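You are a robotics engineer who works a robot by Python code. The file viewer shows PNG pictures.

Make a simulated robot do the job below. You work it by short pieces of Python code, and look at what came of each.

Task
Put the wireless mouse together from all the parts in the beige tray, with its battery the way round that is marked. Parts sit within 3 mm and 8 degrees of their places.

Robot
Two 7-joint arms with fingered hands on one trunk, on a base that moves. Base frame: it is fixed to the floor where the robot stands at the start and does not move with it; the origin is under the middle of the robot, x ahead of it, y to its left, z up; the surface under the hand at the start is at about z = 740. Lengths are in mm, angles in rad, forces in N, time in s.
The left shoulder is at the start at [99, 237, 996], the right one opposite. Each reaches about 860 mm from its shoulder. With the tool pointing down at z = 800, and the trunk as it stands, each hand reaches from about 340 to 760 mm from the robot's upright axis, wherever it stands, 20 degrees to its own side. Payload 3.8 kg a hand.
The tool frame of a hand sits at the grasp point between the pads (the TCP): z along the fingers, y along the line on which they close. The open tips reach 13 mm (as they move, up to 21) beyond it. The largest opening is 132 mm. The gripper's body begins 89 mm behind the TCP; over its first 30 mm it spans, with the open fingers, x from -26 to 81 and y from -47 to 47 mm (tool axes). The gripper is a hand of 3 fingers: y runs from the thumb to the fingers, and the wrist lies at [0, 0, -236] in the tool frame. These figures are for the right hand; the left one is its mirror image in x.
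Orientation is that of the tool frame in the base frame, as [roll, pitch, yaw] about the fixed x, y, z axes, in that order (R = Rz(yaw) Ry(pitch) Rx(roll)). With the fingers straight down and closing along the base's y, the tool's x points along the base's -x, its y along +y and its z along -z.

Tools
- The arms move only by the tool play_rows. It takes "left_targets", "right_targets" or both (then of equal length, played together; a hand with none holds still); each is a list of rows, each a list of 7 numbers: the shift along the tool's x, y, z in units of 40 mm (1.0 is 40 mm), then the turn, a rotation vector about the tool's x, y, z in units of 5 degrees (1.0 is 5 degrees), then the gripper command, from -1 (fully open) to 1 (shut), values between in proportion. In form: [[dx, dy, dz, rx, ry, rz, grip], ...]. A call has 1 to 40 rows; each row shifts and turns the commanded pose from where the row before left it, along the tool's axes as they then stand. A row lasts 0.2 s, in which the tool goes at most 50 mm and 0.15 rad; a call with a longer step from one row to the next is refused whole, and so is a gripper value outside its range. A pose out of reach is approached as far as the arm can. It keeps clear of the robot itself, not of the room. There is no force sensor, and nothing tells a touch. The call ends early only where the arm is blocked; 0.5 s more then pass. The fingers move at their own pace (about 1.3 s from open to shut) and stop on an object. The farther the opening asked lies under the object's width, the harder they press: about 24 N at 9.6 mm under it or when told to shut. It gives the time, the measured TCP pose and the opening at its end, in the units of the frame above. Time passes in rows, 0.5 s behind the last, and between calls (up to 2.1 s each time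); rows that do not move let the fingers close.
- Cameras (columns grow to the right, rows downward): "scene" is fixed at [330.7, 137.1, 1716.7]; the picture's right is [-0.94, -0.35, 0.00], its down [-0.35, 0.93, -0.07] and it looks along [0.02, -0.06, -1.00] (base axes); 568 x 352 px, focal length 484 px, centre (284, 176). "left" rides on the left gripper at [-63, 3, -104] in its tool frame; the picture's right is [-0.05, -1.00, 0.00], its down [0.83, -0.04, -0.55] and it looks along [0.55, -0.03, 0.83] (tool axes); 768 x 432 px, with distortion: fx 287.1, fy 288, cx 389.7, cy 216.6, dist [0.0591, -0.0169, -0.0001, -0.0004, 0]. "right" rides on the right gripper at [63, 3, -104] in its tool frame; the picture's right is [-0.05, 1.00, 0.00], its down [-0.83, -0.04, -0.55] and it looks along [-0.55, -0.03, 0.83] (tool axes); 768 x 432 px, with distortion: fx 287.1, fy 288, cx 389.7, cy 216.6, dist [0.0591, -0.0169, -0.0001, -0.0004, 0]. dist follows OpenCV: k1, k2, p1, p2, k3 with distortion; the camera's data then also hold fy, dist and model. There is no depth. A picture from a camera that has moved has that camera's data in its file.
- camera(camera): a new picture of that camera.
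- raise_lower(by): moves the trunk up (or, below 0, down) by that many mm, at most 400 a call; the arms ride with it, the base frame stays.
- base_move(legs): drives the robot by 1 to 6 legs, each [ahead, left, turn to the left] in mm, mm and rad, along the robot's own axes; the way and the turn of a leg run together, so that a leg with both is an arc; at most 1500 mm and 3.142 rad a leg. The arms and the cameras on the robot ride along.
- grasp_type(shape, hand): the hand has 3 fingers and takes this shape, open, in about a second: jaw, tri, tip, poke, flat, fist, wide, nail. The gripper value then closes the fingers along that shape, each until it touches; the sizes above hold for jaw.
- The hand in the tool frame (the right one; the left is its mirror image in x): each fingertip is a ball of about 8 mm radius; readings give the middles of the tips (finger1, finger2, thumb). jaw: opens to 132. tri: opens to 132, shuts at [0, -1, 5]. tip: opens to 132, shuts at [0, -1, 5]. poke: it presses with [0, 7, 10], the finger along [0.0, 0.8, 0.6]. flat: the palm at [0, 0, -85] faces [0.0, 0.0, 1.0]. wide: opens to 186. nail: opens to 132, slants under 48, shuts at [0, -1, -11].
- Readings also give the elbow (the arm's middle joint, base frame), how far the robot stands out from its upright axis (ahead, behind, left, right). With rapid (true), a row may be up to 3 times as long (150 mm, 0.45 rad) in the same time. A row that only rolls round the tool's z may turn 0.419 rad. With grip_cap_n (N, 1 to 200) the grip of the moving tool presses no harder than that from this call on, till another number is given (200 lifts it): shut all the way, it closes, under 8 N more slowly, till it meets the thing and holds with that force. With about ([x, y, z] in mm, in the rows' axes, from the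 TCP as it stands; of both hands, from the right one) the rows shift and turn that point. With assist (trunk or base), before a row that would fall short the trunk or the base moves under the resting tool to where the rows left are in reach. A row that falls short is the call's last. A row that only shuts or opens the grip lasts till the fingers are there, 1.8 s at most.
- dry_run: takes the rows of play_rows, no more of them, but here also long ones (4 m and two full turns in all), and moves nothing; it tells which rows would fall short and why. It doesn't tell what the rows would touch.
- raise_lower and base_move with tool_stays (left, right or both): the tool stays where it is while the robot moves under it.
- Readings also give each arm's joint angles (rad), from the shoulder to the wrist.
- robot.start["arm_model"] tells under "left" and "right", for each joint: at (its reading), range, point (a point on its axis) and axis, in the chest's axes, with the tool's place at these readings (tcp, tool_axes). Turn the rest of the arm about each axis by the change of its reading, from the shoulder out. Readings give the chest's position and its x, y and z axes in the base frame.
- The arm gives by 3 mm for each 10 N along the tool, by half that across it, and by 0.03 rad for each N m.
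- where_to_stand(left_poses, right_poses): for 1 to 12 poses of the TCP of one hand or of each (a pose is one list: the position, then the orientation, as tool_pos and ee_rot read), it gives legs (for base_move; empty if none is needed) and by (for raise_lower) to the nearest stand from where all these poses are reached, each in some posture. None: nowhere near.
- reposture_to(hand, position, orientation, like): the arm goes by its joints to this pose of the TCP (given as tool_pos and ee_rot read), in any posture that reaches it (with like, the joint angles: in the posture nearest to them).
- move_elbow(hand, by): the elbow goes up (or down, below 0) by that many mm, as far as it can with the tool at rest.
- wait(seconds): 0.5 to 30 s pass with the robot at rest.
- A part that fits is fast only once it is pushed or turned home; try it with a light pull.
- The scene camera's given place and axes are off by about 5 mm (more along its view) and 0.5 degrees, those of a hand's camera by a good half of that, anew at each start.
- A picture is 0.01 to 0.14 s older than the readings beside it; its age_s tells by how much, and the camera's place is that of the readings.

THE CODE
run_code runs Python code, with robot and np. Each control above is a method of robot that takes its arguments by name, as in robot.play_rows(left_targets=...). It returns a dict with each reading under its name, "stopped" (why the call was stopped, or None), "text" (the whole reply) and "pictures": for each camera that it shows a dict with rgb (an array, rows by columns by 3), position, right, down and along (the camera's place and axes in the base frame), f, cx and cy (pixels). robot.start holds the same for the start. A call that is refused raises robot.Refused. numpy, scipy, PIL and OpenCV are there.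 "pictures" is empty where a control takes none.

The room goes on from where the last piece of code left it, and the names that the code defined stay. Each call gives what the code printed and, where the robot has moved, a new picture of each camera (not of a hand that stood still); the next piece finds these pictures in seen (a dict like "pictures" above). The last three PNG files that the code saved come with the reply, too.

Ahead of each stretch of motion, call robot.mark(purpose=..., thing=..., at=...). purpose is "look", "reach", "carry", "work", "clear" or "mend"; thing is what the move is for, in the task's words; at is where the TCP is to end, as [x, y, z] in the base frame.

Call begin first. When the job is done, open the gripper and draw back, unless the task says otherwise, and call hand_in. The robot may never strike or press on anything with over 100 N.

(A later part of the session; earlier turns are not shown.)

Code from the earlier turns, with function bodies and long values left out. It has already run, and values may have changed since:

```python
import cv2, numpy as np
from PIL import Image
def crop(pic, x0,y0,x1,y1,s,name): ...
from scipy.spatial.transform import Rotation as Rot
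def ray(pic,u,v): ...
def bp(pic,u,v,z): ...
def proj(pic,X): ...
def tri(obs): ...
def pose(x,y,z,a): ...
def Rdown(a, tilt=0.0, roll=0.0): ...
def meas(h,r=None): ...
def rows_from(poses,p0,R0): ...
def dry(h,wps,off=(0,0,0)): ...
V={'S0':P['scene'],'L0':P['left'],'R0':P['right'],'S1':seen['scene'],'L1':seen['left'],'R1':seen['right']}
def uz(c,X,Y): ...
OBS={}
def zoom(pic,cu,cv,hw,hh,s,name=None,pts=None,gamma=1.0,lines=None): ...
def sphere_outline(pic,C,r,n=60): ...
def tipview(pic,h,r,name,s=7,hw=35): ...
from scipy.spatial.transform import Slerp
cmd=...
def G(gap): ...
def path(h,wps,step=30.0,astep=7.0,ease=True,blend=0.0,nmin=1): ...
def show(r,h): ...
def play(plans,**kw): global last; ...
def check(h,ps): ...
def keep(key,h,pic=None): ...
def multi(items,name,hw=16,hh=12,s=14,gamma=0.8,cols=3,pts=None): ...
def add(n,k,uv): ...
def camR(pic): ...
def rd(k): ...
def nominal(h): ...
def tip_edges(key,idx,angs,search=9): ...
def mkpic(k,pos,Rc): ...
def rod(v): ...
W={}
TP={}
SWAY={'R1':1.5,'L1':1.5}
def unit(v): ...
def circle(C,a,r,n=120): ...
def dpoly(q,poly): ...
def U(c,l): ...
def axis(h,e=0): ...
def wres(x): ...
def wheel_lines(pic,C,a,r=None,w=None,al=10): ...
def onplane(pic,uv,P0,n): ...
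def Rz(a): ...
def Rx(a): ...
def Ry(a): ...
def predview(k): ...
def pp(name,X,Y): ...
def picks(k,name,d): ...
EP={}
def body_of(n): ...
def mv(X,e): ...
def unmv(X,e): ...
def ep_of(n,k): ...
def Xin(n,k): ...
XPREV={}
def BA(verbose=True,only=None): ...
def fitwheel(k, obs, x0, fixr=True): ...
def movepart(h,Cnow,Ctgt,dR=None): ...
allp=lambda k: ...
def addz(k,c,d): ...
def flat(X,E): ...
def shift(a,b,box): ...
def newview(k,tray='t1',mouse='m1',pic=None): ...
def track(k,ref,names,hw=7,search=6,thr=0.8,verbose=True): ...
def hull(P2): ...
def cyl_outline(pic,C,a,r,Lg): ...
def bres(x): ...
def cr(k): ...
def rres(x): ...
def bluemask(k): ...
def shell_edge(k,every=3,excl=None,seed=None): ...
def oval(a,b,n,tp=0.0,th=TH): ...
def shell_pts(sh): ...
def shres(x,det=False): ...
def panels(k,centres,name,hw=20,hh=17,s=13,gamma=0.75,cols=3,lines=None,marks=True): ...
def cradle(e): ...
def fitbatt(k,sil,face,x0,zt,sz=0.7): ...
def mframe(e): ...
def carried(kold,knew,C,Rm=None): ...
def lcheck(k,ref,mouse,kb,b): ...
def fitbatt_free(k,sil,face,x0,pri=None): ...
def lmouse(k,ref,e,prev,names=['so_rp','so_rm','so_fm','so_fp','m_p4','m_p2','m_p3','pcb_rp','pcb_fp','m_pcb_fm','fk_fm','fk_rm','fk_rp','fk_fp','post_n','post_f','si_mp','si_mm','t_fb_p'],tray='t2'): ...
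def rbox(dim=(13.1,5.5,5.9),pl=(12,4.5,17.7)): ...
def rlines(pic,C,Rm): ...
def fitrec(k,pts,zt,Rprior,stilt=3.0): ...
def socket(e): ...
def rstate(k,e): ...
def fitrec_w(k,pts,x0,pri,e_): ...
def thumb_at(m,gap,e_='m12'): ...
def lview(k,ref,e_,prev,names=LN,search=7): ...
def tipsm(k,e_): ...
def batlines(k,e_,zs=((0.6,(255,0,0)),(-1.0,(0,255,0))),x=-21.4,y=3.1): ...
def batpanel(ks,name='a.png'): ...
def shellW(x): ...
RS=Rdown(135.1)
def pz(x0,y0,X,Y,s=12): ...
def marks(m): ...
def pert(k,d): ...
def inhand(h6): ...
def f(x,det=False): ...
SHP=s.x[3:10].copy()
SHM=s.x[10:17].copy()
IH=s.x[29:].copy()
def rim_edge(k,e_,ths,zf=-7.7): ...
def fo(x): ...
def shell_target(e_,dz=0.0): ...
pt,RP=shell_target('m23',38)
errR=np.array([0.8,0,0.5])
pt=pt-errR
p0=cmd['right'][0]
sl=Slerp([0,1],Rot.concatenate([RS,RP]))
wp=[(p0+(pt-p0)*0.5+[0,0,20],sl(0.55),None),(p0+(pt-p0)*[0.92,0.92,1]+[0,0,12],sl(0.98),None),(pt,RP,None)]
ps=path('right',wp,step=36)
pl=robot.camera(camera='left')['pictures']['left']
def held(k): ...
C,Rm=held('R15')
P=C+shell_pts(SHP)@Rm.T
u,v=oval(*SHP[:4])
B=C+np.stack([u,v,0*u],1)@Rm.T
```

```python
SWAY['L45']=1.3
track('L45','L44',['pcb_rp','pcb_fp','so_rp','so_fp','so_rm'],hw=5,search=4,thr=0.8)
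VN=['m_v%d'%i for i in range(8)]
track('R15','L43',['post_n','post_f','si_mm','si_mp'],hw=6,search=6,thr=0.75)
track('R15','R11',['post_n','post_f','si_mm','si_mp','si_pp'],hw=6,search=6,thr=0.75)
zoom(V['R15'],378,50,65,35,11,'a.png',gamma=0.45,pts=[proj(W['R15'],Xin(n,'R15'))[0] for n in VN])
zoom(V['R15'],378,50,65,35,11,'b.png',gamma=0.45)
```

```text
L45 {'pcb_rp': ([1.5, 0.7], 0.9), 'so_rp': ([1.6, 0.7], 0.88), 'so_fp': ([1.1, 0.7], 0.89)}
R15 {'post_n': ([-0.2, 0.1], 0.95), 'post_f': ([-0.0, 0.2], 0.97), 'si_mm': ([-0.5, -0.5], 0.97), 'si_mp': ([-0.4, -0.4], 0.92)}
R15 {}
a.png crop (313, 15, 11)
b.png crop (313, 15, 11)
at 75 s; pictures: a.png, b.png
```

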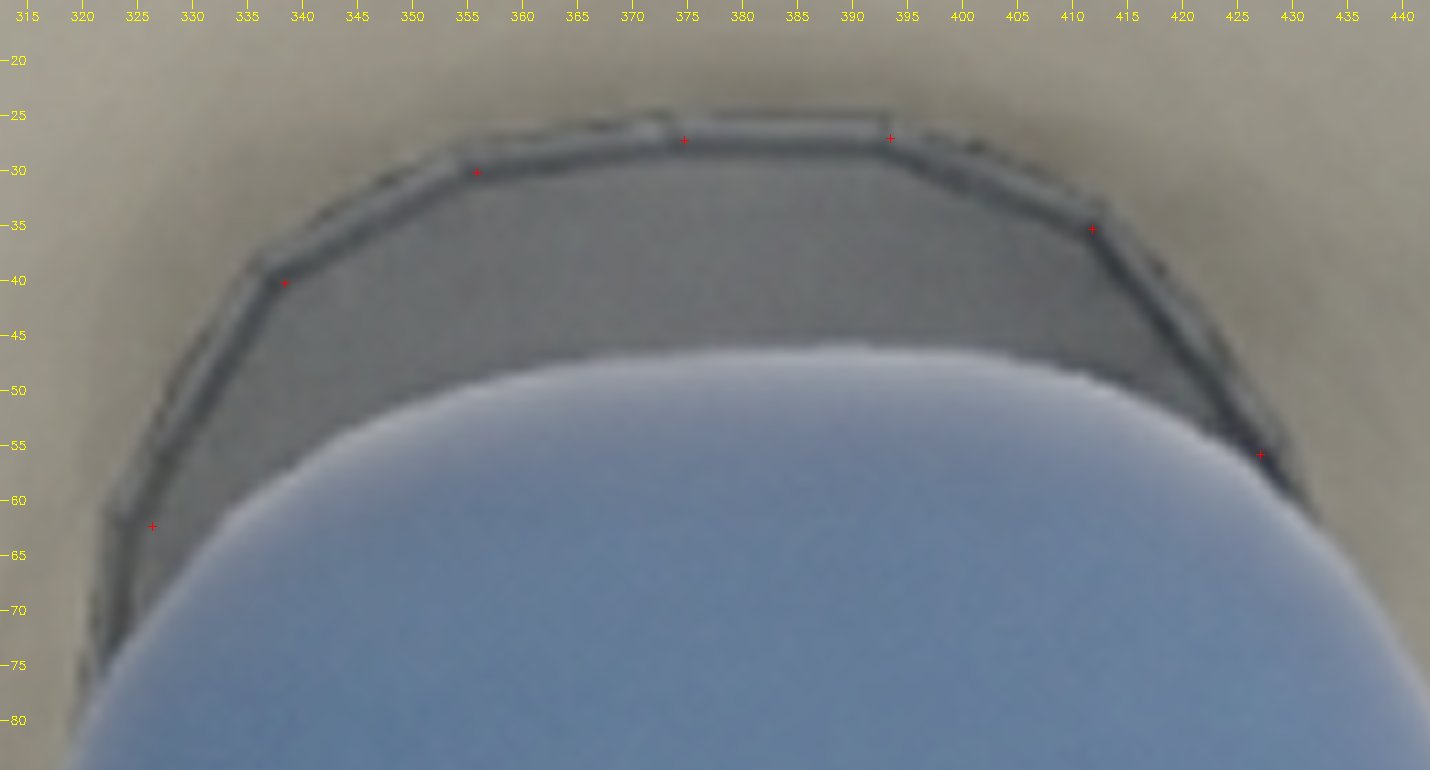

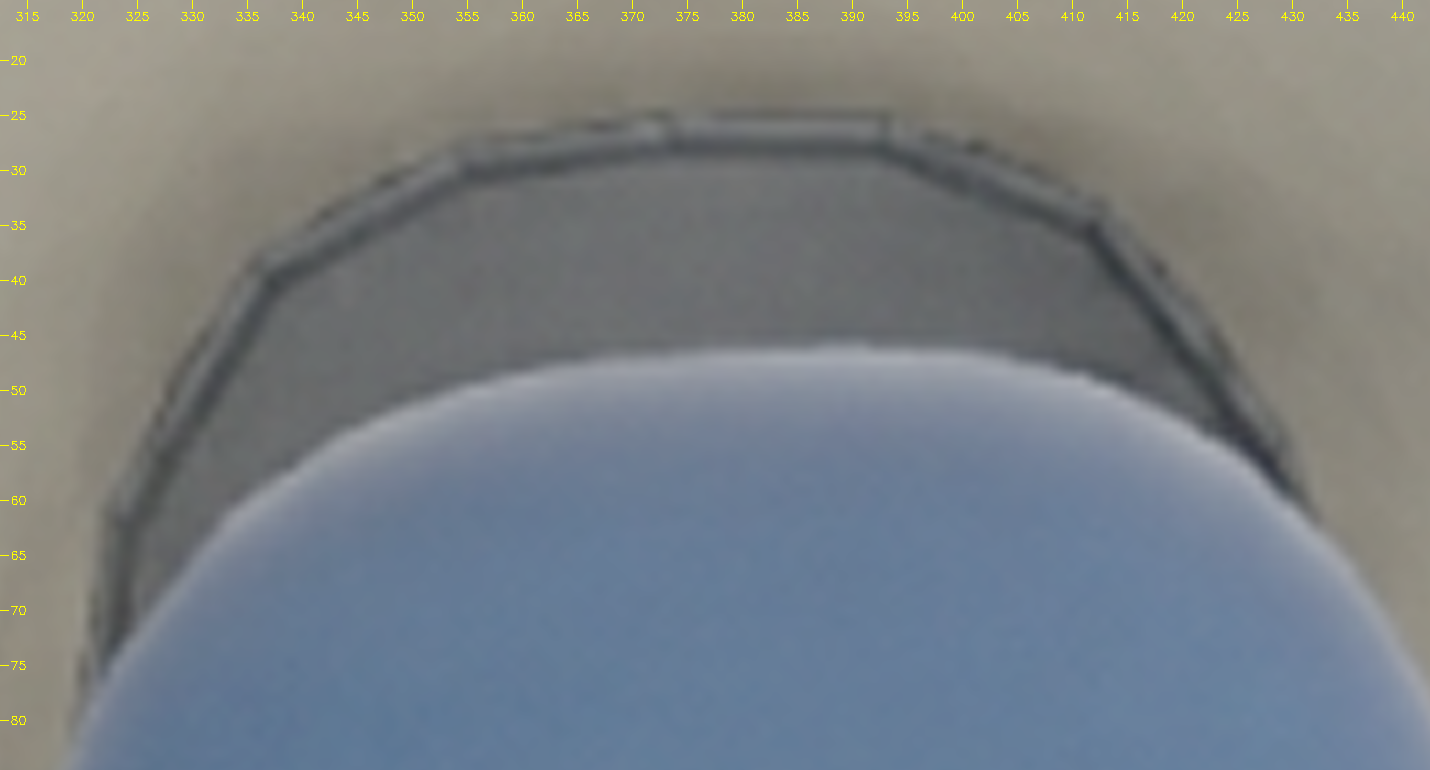

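```python
addz('R15',(313,15,11),{'m_v0':(137,522),'m_v1':(277,292),'m_v2':(468,185),'m_v3':(676,155),'m_v4':(880,157),'m_v5':(1090,240)})
BA(verbose=False)
for k in ('R15','L45'): print([ (n,(proj(W[k],Xin(n,k))[0]-OBS[n][k]).round(1)) for n in OBS if k in OBS[n]],XPREV[k].round(1))
def rel(C,Rm,e_):
    so=socket(e_);hm=mframe(e_)+0.1;Mi=Rz(-(hm-270))
    return Mi.apply(C-so)-[-15.45,-12.0,-7.7],np.degrees(Rot.from_matrix(Rz(-hm).as_matrix()@Rm).as_rotvec())
C,Rm=held('R15');print('rel',rel(C,Rm,'m23'),'arm err',TP['R15'][0]-cmd['right'][0])
P=C+shell_pts(SHP)@Rm.T
u,v=oval(*SHP[:4]);B=C+np.stack([u,v,0*u],1)@Rm.T
zoom(V['L45'],385,375,90,55,8,'b.png',gamma=0.7,lines=[hull(proj(W['L45'],P)),(proj(W['L45'],B),(0,255,0))],pts=[proj(W['L45'],C+Rm@m)[0] for m in marks(SHM).values()])
```

```text
[('si_mm', array([0.1, 0.2])), ('si_mp', array([0. , 0.1])), ('post_n', array([-0.1,  0.2])), ('post_f', array([-0.3, -0. ])), ('m_v0', array([0.6, 1.1])), ('m_v1', array([-0. ,  0.1])), ('m_v2', array([ 0.1, -0.2])), ('m_v3', array([ 0. , -0.3])), ('m_v4', array([ 0.2, -0.6])), ('m_v5', array([-0.5,  0. ]))] [ 0.2  0.1 -0.1 -0.6  0.3 -0.2]
[('pcb_rp', array([-0.2, -0. ])), ('so_rp', array([-0.2,  0. ])), ('so_fp', array([ 0.2, -0. ]))] [-0.3  0.7 -0.3  0.1  0.3 -0.7]
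rel (array([ 2.829, -2.648, 38.196]), array([ 0.236, -0.058,  0.021])) arm err [ 3.601 -2.761  0.708]
b.png crop (295, 320, 8)
at 75 s; pictures: b.png
```

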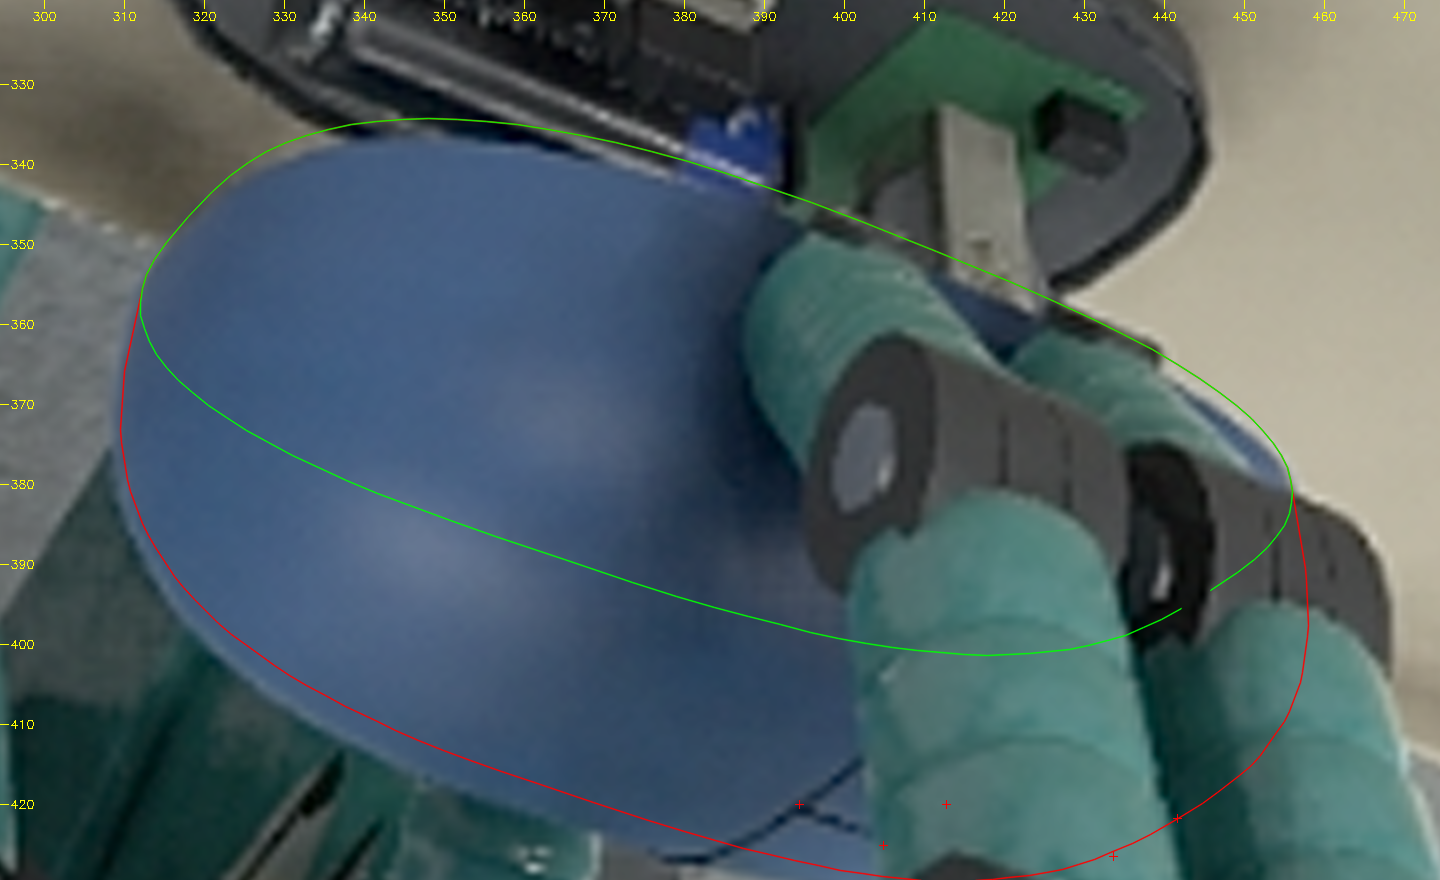

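```python
Mo=Rz(mframe('m23')-270);p0=cmd['right'][0].copy()
d=Mo.apply([-2.6,2.4,0]);pb=p0+d+[0,0,-29]
ps=[(p0+d*0.6+[0,0,-4],RP,1.0),(p0+d+[0,0,-12],RP,1.0),(p0+d+[0,0,-20],RP,1.0),(p0+d+[0,0,-26],RP,1.0),(pb,RP,1.0)]
robot.mark(purpose='carry',thing='top shell',at=pb.round(1).tolist())
r=play({'right':ps})
```

```text
right t 76.8 stopped None pos [264.9 207.7 779.2] cmd [263.98 210.38 778.4 ] d [ 0.9 -2.7  0.8] rot err(deg, base) [-0.01 -0.14  0.05]
  gap 52.9 tips [[11.9, 34.5, 5.5], [-12.6, 34.6, 5.1], [0.0, -34.9, 4.4]] q [2.124, 0.394, -1.293, 1.833, 1.569, -1.611, 1.826]
at 77 s; pictures: scene, right
```

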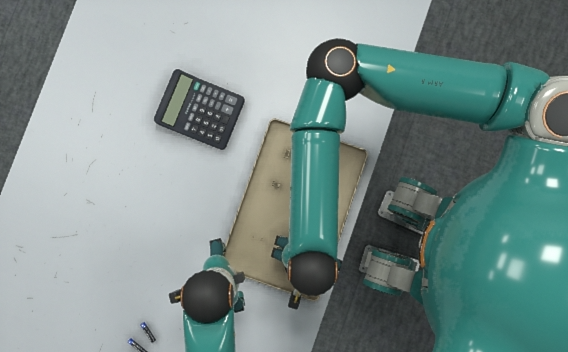

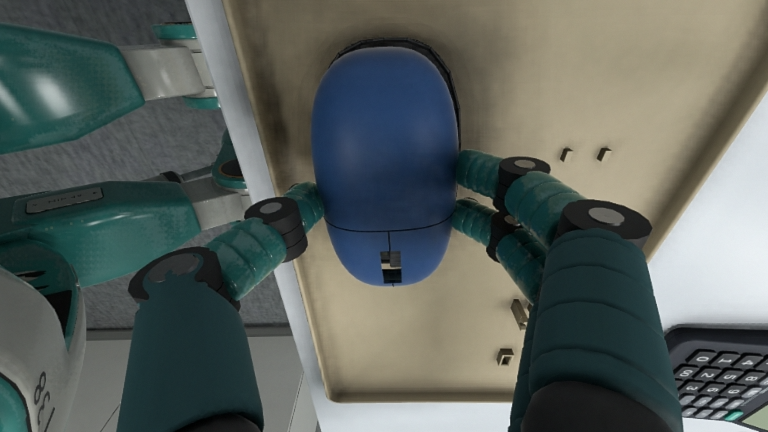

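```python
def rview(k,ref,e_,prev=None,kl=None,names=None):
    if prev: EP[e_]=EP[prev].copy()
    newview(k,'t2',e_);SWAY[k]=1.3
    track(k,ref,['post_n','post_f','si_mm','si_mp'],hw=6,search=6,thr=0.8)
    if kl:
        pl=robot.camera(camera='left')['pictures']['left'];newview(kl,'t2',e_,pic=pl);SWAY[kl]=1.3
rview('R16','R15','m23',kl='L46')
BA(verbose=False)
C,Rm=held('R16');print('rel',rel(C,Rm,'m23'),'arm err',TP['R16'][0]-cmd['right'][0])
zoom(V['R16'],382,85,90,55,8,'a.png',gamma=0.5,pts=[proj(W['R16'],Xin(n,'R16'))[0] for n in VN])
zoom(V['L46'],382,335,85,65,8,'b.png',gamma=0.6)
zoom(V['R16'],390,260,35,35,10,'c.png',gamma=0.6)
```

```text
R16 {'post_n': ([-1.0, 1.0], 0.98), 'post_f': ([-0.8, 1.1], 0.99), 'si_mm': ([-0.5, 0.6], 0.99), 'si_mp': ([-0.5, 0.6], 0.95)}
rel (array([-2.095,  0.422,  9.046]), array([ 0.142, -0.005,  0.143])) arm err [ 1.244 -2.299  0.603]
a.png crop (292, 30, 8)
b.png crop (297, 270, 8)
c.png crop (355, 225, 10)
at 77 s; pictures: a.png, b.png, c.png
```

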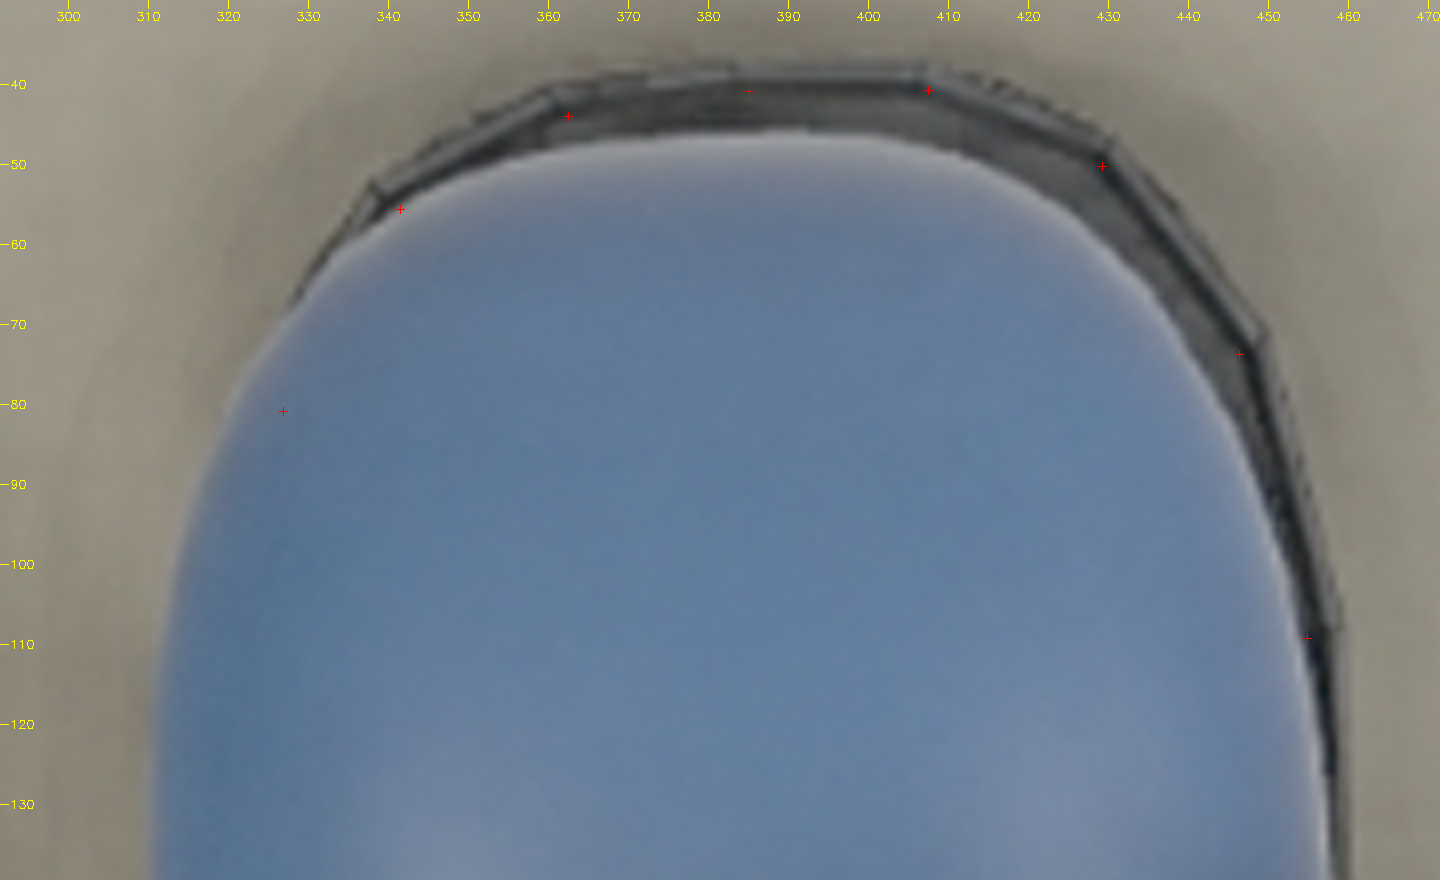

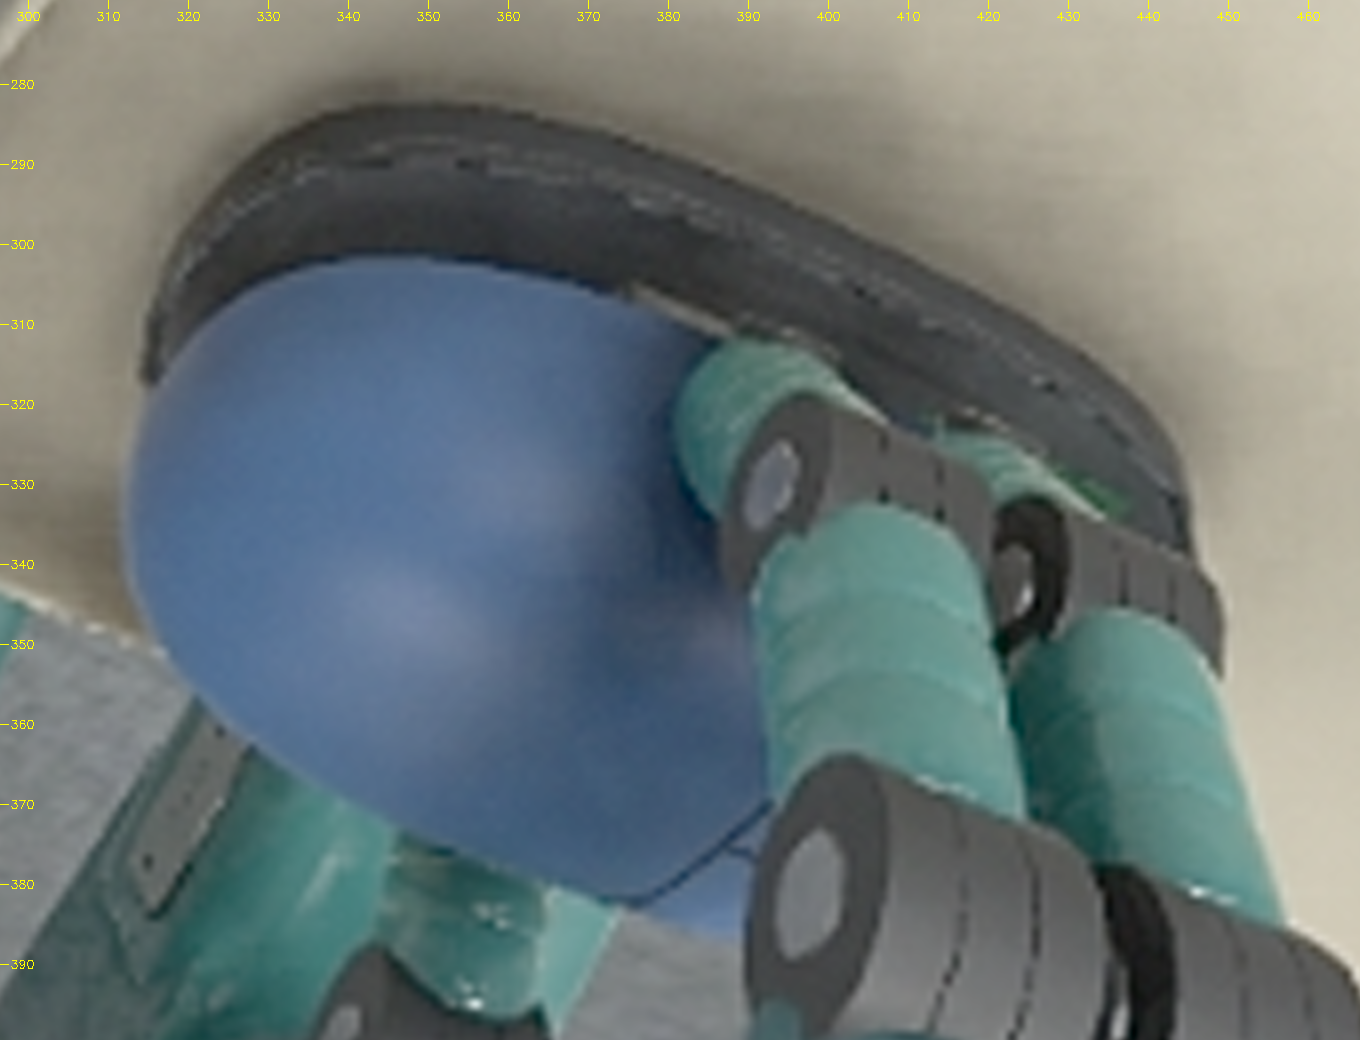

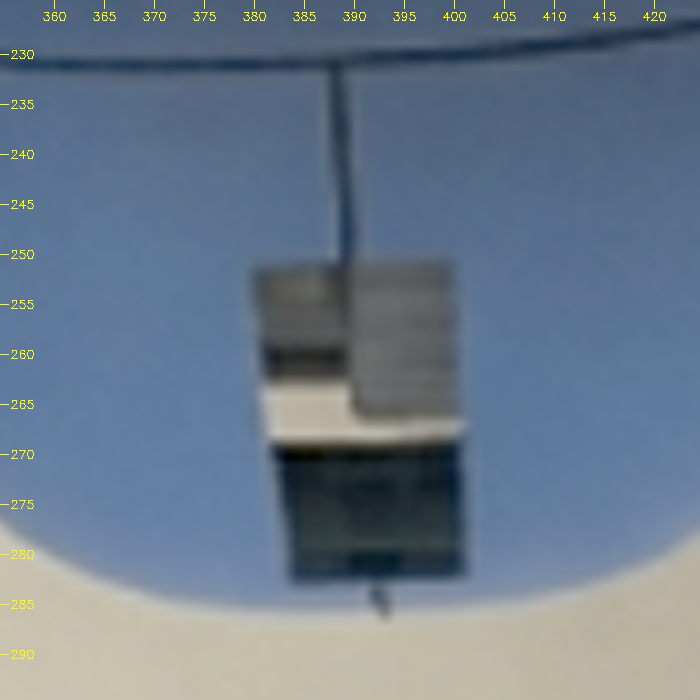

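```python
addz('R16',(292,30,8),{'m_v1':(390,209),'m_v2':(563,112),'m_v3':(742,94),'m_v4':(925,95),'m_v5':(1102,169),'m_v6':(1245,353)})
BA(verbose=False)
C,Rm=held('R16');print('rel',rel(C,Rm,'m23'),'arm err',TP['R16'][0]-cmd['right'][0])
Mo=Rz(mframe('m23')-270);p0=cmd['right'][0].copy()
d=Mo.apply([2.3,0,0]);pb=p0+d+[0,0,-4]
ps=[(p0+d*0.6+[0,0,-1.3],RP,1.0),(p0+d+[0,0,-2.8],RP,1.0),(pb,RP,1.0)]
robot.mark(purpose='carry',thing='top shell',at=pb.round(1).tolist())
r=play({'right':ps})
```

```text
rel (array([-1.965,  0.422,  8.681]), array([ 0.164, -0.036,  0.129])) arm err [ 1.409 -2.322  0.272]
right t 77.7 stopped None pos [266.8 208.7 775.1] cmd [266.28 210.55 774.4 ] d [ 0.5 -1.8  0.7] rot err(deg, base) [-0.01 -0.14  0.05]
  gap 52.9 tips [[11.9, 34.5, 5.5], [-12.6, 34.6, 5.1], [0.0, -34.9, 4.4]] q [2.117, 0.393, -1.299, 1.826, 1.562, -1.606, 1.819]
at 78 s; pictures: scene, right
```

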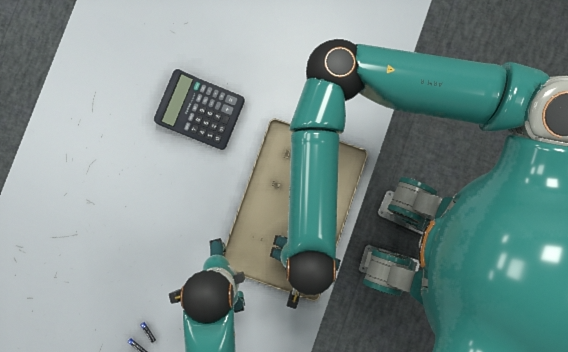

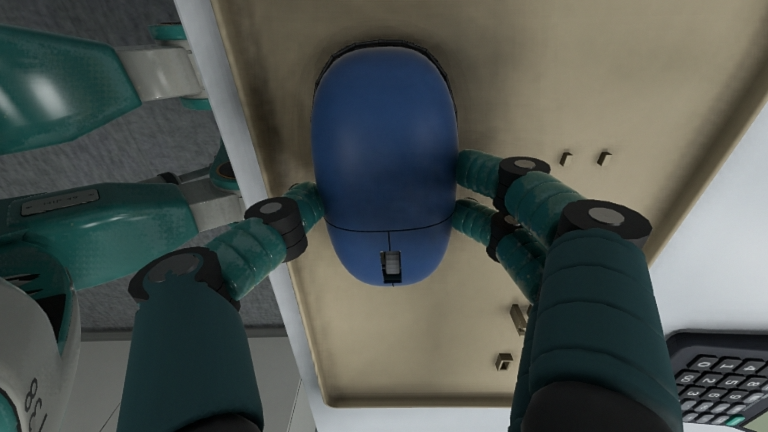

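```python
rview('R17','R16','m23',kl='L47')
BA(verbose=False)
C,Rm=held('R17');print('rel',rel(C,Rm,'m23'),'arm err',TP['R17'][0]-cmd['right'][0])
zoom(V['R17'],382,85,90,55,8,'a.png',gamma=0.5,pts=[proj(W['R17'],Xin(n,'R17'))[0] for n in VN])
zoom(V['L47'],382,335,85,65,8,'b.png',gamma=0.6)
zoom(V['R17'],390,260,35,35,10,'c.png',gamma=0.6)
```

```text
R17 {'post_n': ([-0.9, -0.1], 1.0), 'post_f': ([-0.7, -0.1], 1.0), 'si_mm': ([-0.5, 0.2], 0.99), 'si_mp': ([-0.6, 0.3], 0.97)}
rel (array([0.064, 0.85 , 4.801]), array([ 0.155, -0.043,  0.112])) arm err [ 1.083 -1.899  0.401]
a.png crop (292, 30, 8)
b.png crop (297, 270, 8)
c.png crop (355, 225, 10)
at 78 s; pictures: a.png, b.png, c.png
```

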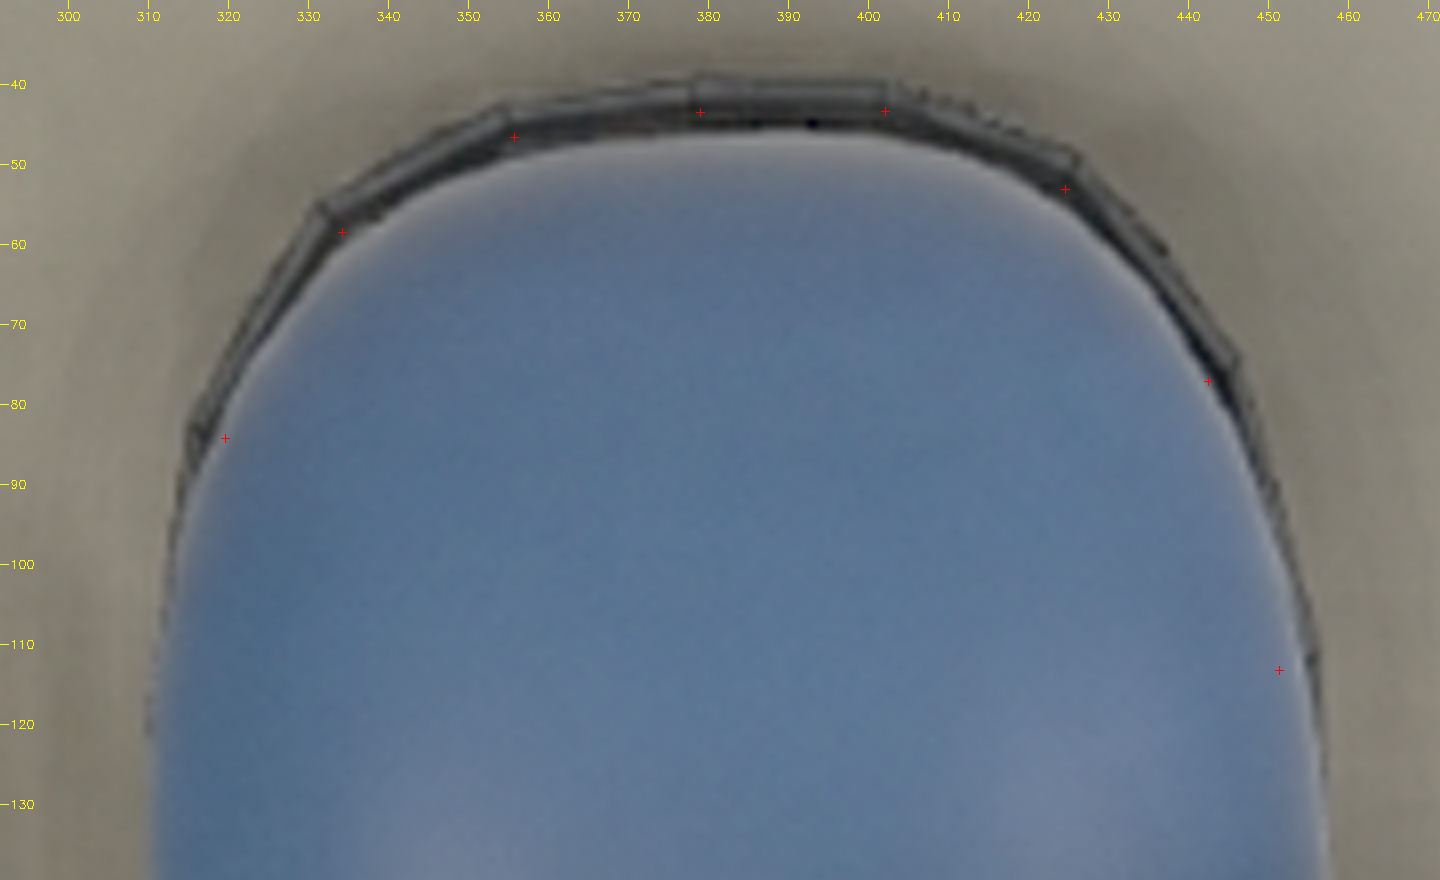

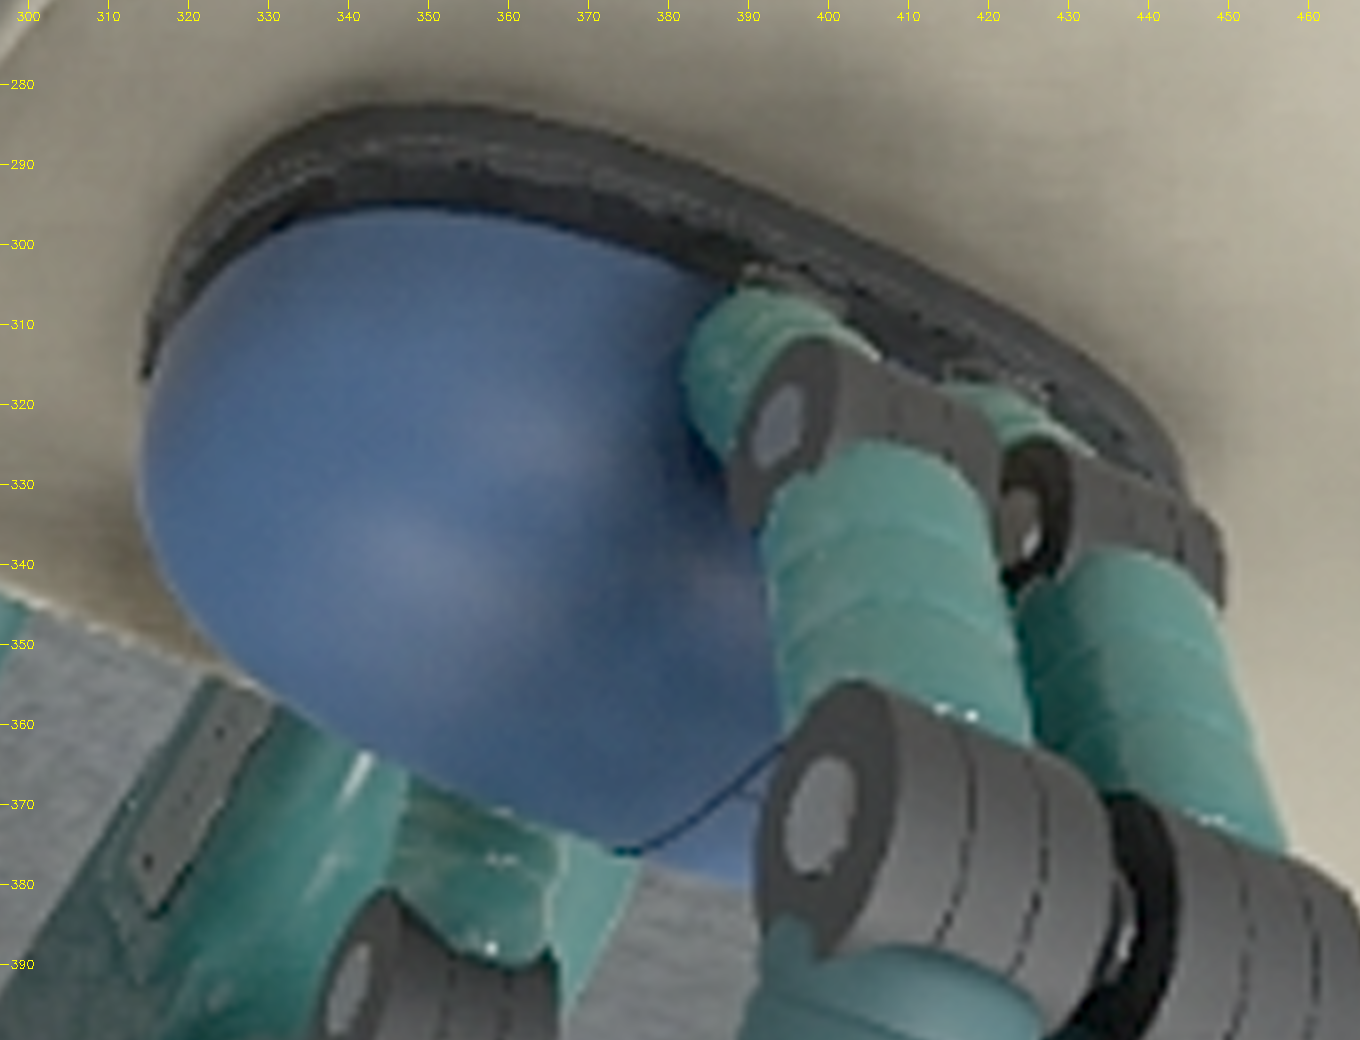

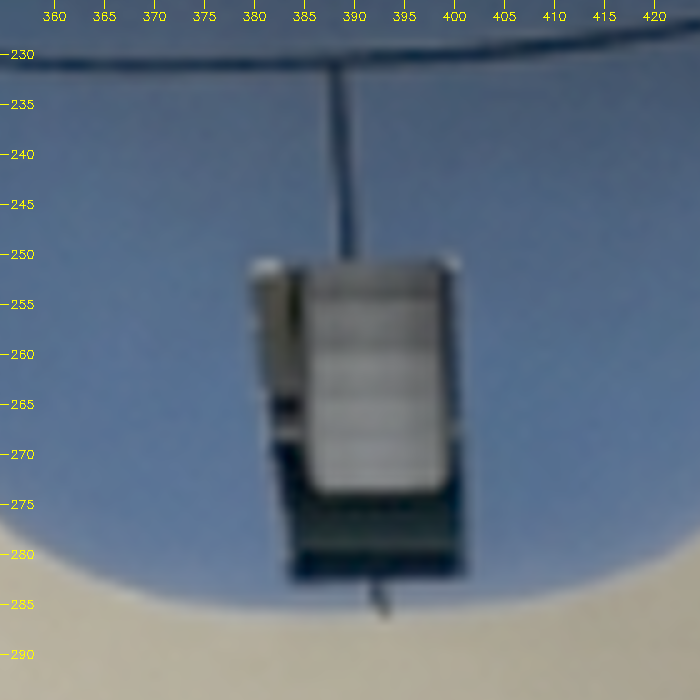

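```python
p0=cmd['right'][0].copy()
d=Mo.apply([0.3,-0.5,0]);pb=p0+d+[0,0,-9.5]
ps=[(p0+d+[0,0,-z],RP,1.0) for z in (2,4,6,7.8,9.5)]
robot.mark(purpose='work',thing='top shell',at=pb.round(1).tolist())
r=play({'right':ps})
```

```text
right t 78.9 stopped None pos [266.  209.9 767.1] cmd [266.61 210.07 764.9 ] d [-0.6 -0.2  2.2] rot err(deg, base) [ 0.11 -0.25  0.05]
  gap 52.9 tips [[11.9, 34.5, 5.5], [-12.6, 34.6, 5.1], [0.0, -34.9, 4.4]] q [2.105, 0.389, -1.309, 1.826, 1.546, -1.599, 1.817]
at 79 s; pictures: scene, right
```

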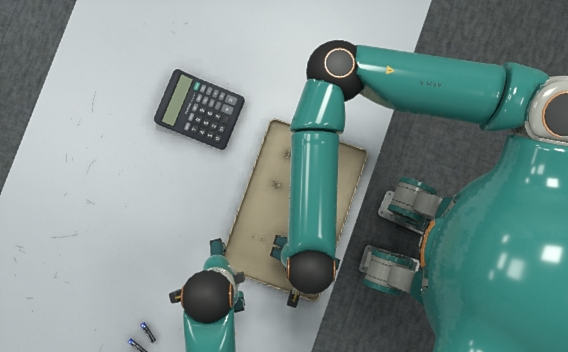

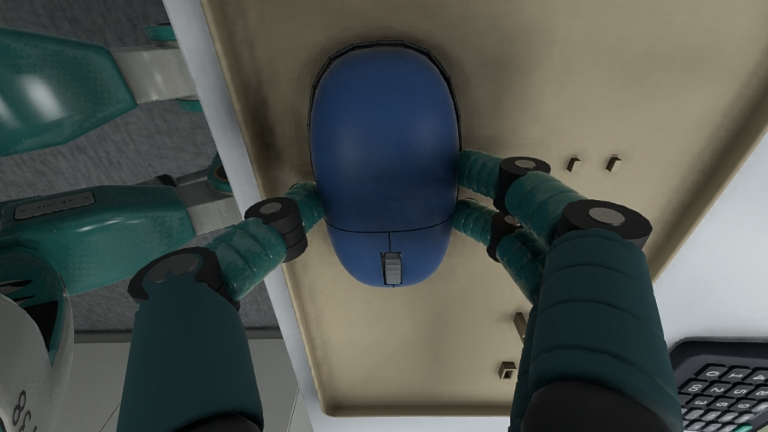

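```python
rview('R18','R17','m23',kl='L48')
BA(verbose=False)
C,Rm=held('R18');print('rel',rel(C,Rm,'m23'),'arm err',TP['R18'][0]-cmd['right'][0])
zoom(V['R18'],382,85,90,55,8,'a.png',gamma=0.5,pts=[proj(W['R18'],Xin(n,'R18'))[0] for n in VN])
zoom(V['L48'],382,335,85,65,8,'b.png',gamma=0.6)
zoom(V['R18'],390,260,35,35,10,'c.png',gamma=0.6)
```

```text
R18 {'post_n': ([-2.4, -3.8], 0.99), 'post_f': ([-2.2, -3.8], 1.0), 'si_mm': ([-1.5, -2.3], 1.0), 'si_mp': ([-1.5, -2.3], 0.98)}
rel (array([-0.211,  0.878, -1.964]), array([0.289, 0.077, 0.123])) arm err [ 0.412 -1.404  3.068]
a.png crop (292, 30, 8)
b.png crop (297, 270, 8)
c.png crop (355, 225, 10)
at 79 s; pictures: a.png, b.png, c.png
```

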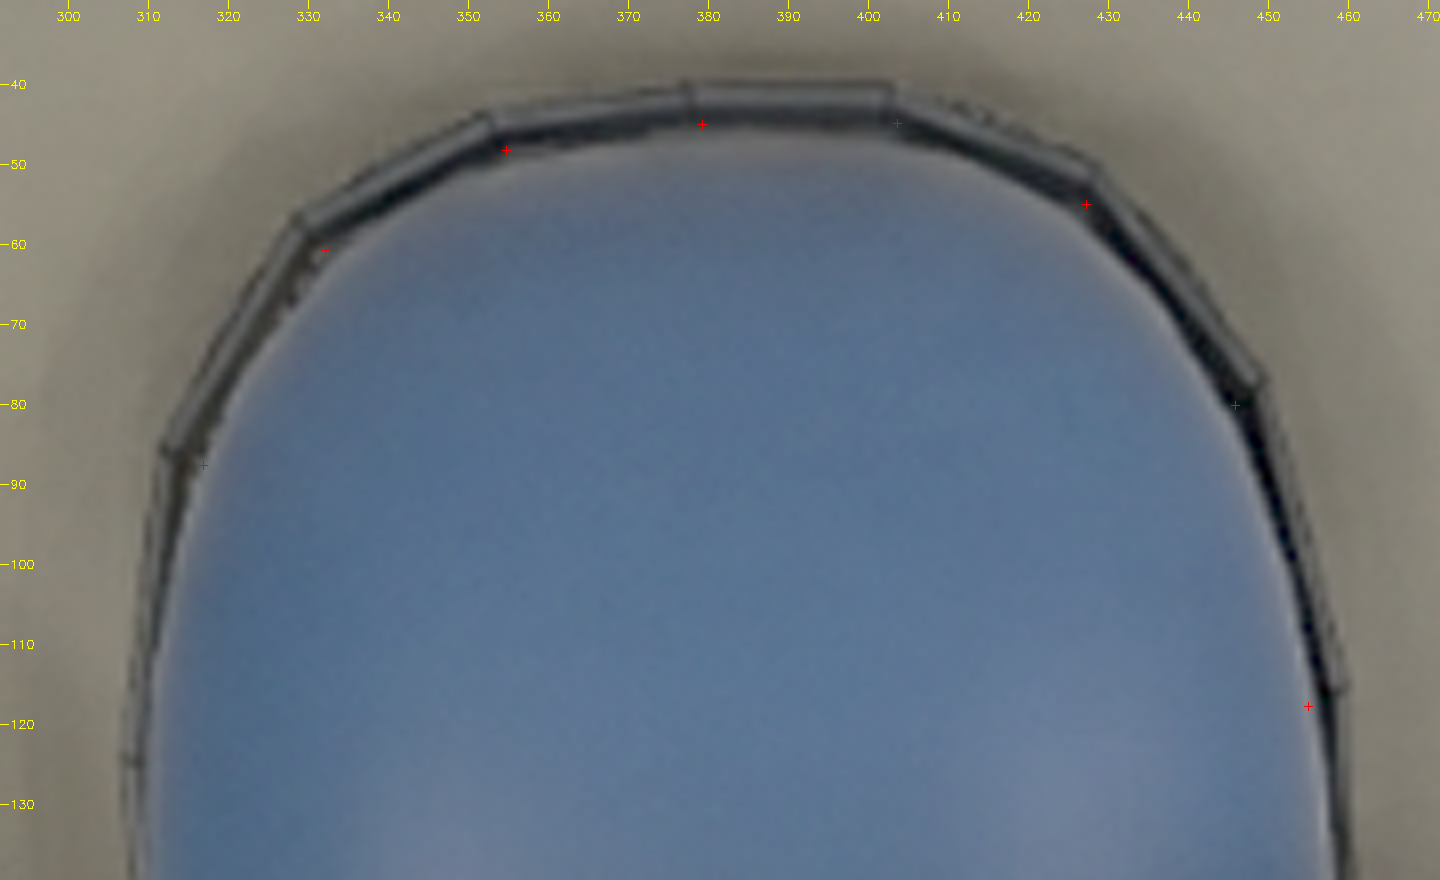

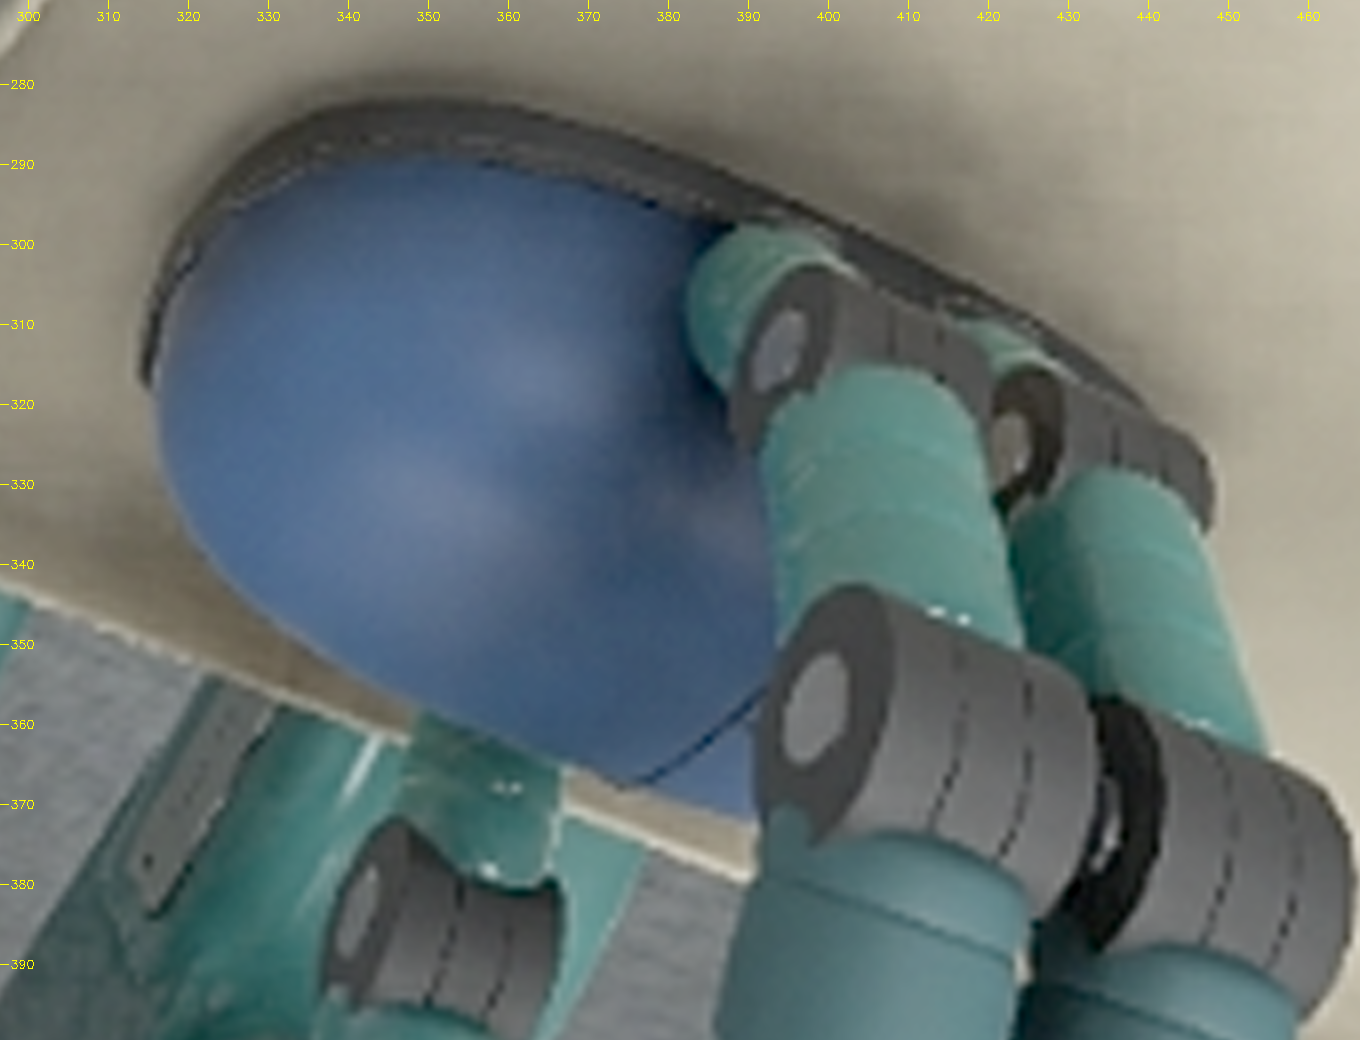

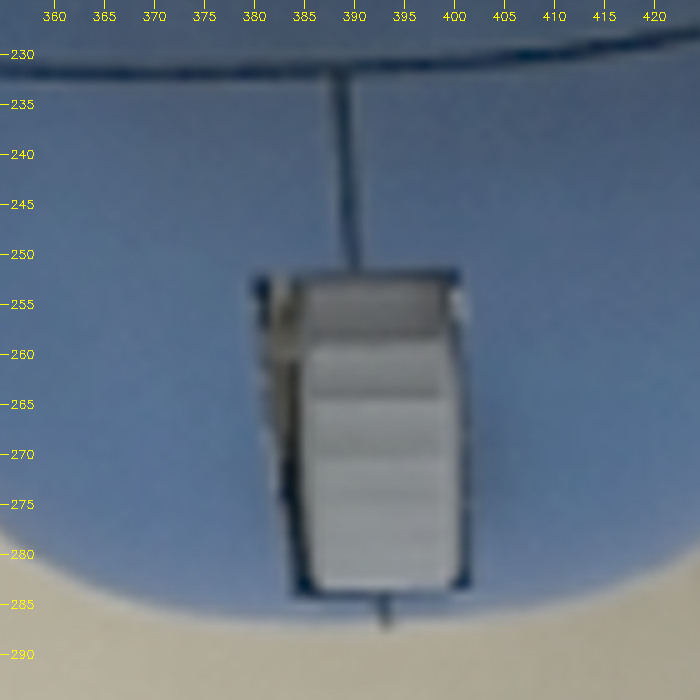

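```python
p0=cmd['right'][0].copy()
ps=[(p0+[0,-0.2,-z],RP,1.0) for z in (1.7,3.4,5.0)]
robot.mark(purpose='work',thing='top shell',at=ps[-1][0].round(1).tolist())
r=play({'right':ps},grip_cap_n=26)
```

```text
right t 79.7 stopped None pos [267.1 209.4 768.1] cmd [266.61 209.87 759.9 ] d [ 0.5 -0.5  8.2] rot err(deg, base) [ 0.16 -0.19 -0.12]
  gap 52.8 tips [[11.9, 34.5, 5.5], [-12.6, 34.6, 5.1], [0.0, -34.9, 4.4]] q [2.103, 0.389, -1.309, 1.826, 1.543, -1.597, 1.817]
at 80 s; pictures: scene
```

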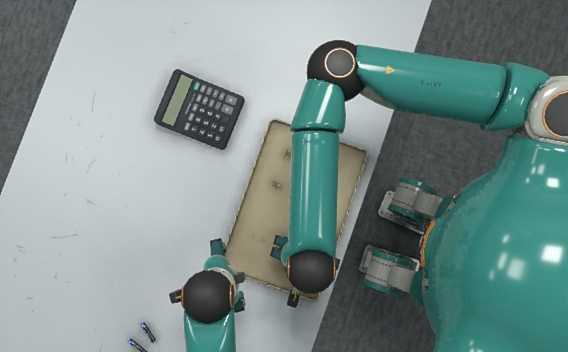

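```python
rview('R19','R18','m23',kl='L49')
BA(verbose=False)
C,Rm=held('R19');print('rel',rel(C,Rm,'m23'),'arm err',TP['R19'][0]-cmd['right'][0])
Image.fromarray(np.hstack([zoom(V[k],362,328,55,55,8,gamma=0.6) for k in ('L48','L49')])).save('b.png')
Image.fromarray(np.hstack([zoom(V[k],390,260,35,35,10,gamma=0.6) for k in ('R18','R19')])).save('c.png')
```

```text
R19 {'post_n': ([1.2, -0.5], 1.0), 'post_f': ([1.6, -0.6], 1.0), 'si_mm': ([-0.0, 0.5], 1.0), 'si_mp': ([0.0, 0.6], 0.97)}
rel (array([-0.164,  1.006, -2.406]), array([0.208, 0.17 , 0.063])) arm err [ 0.485 -1.087  7.608]
at 80 s; pictures: b.png, c.png
```

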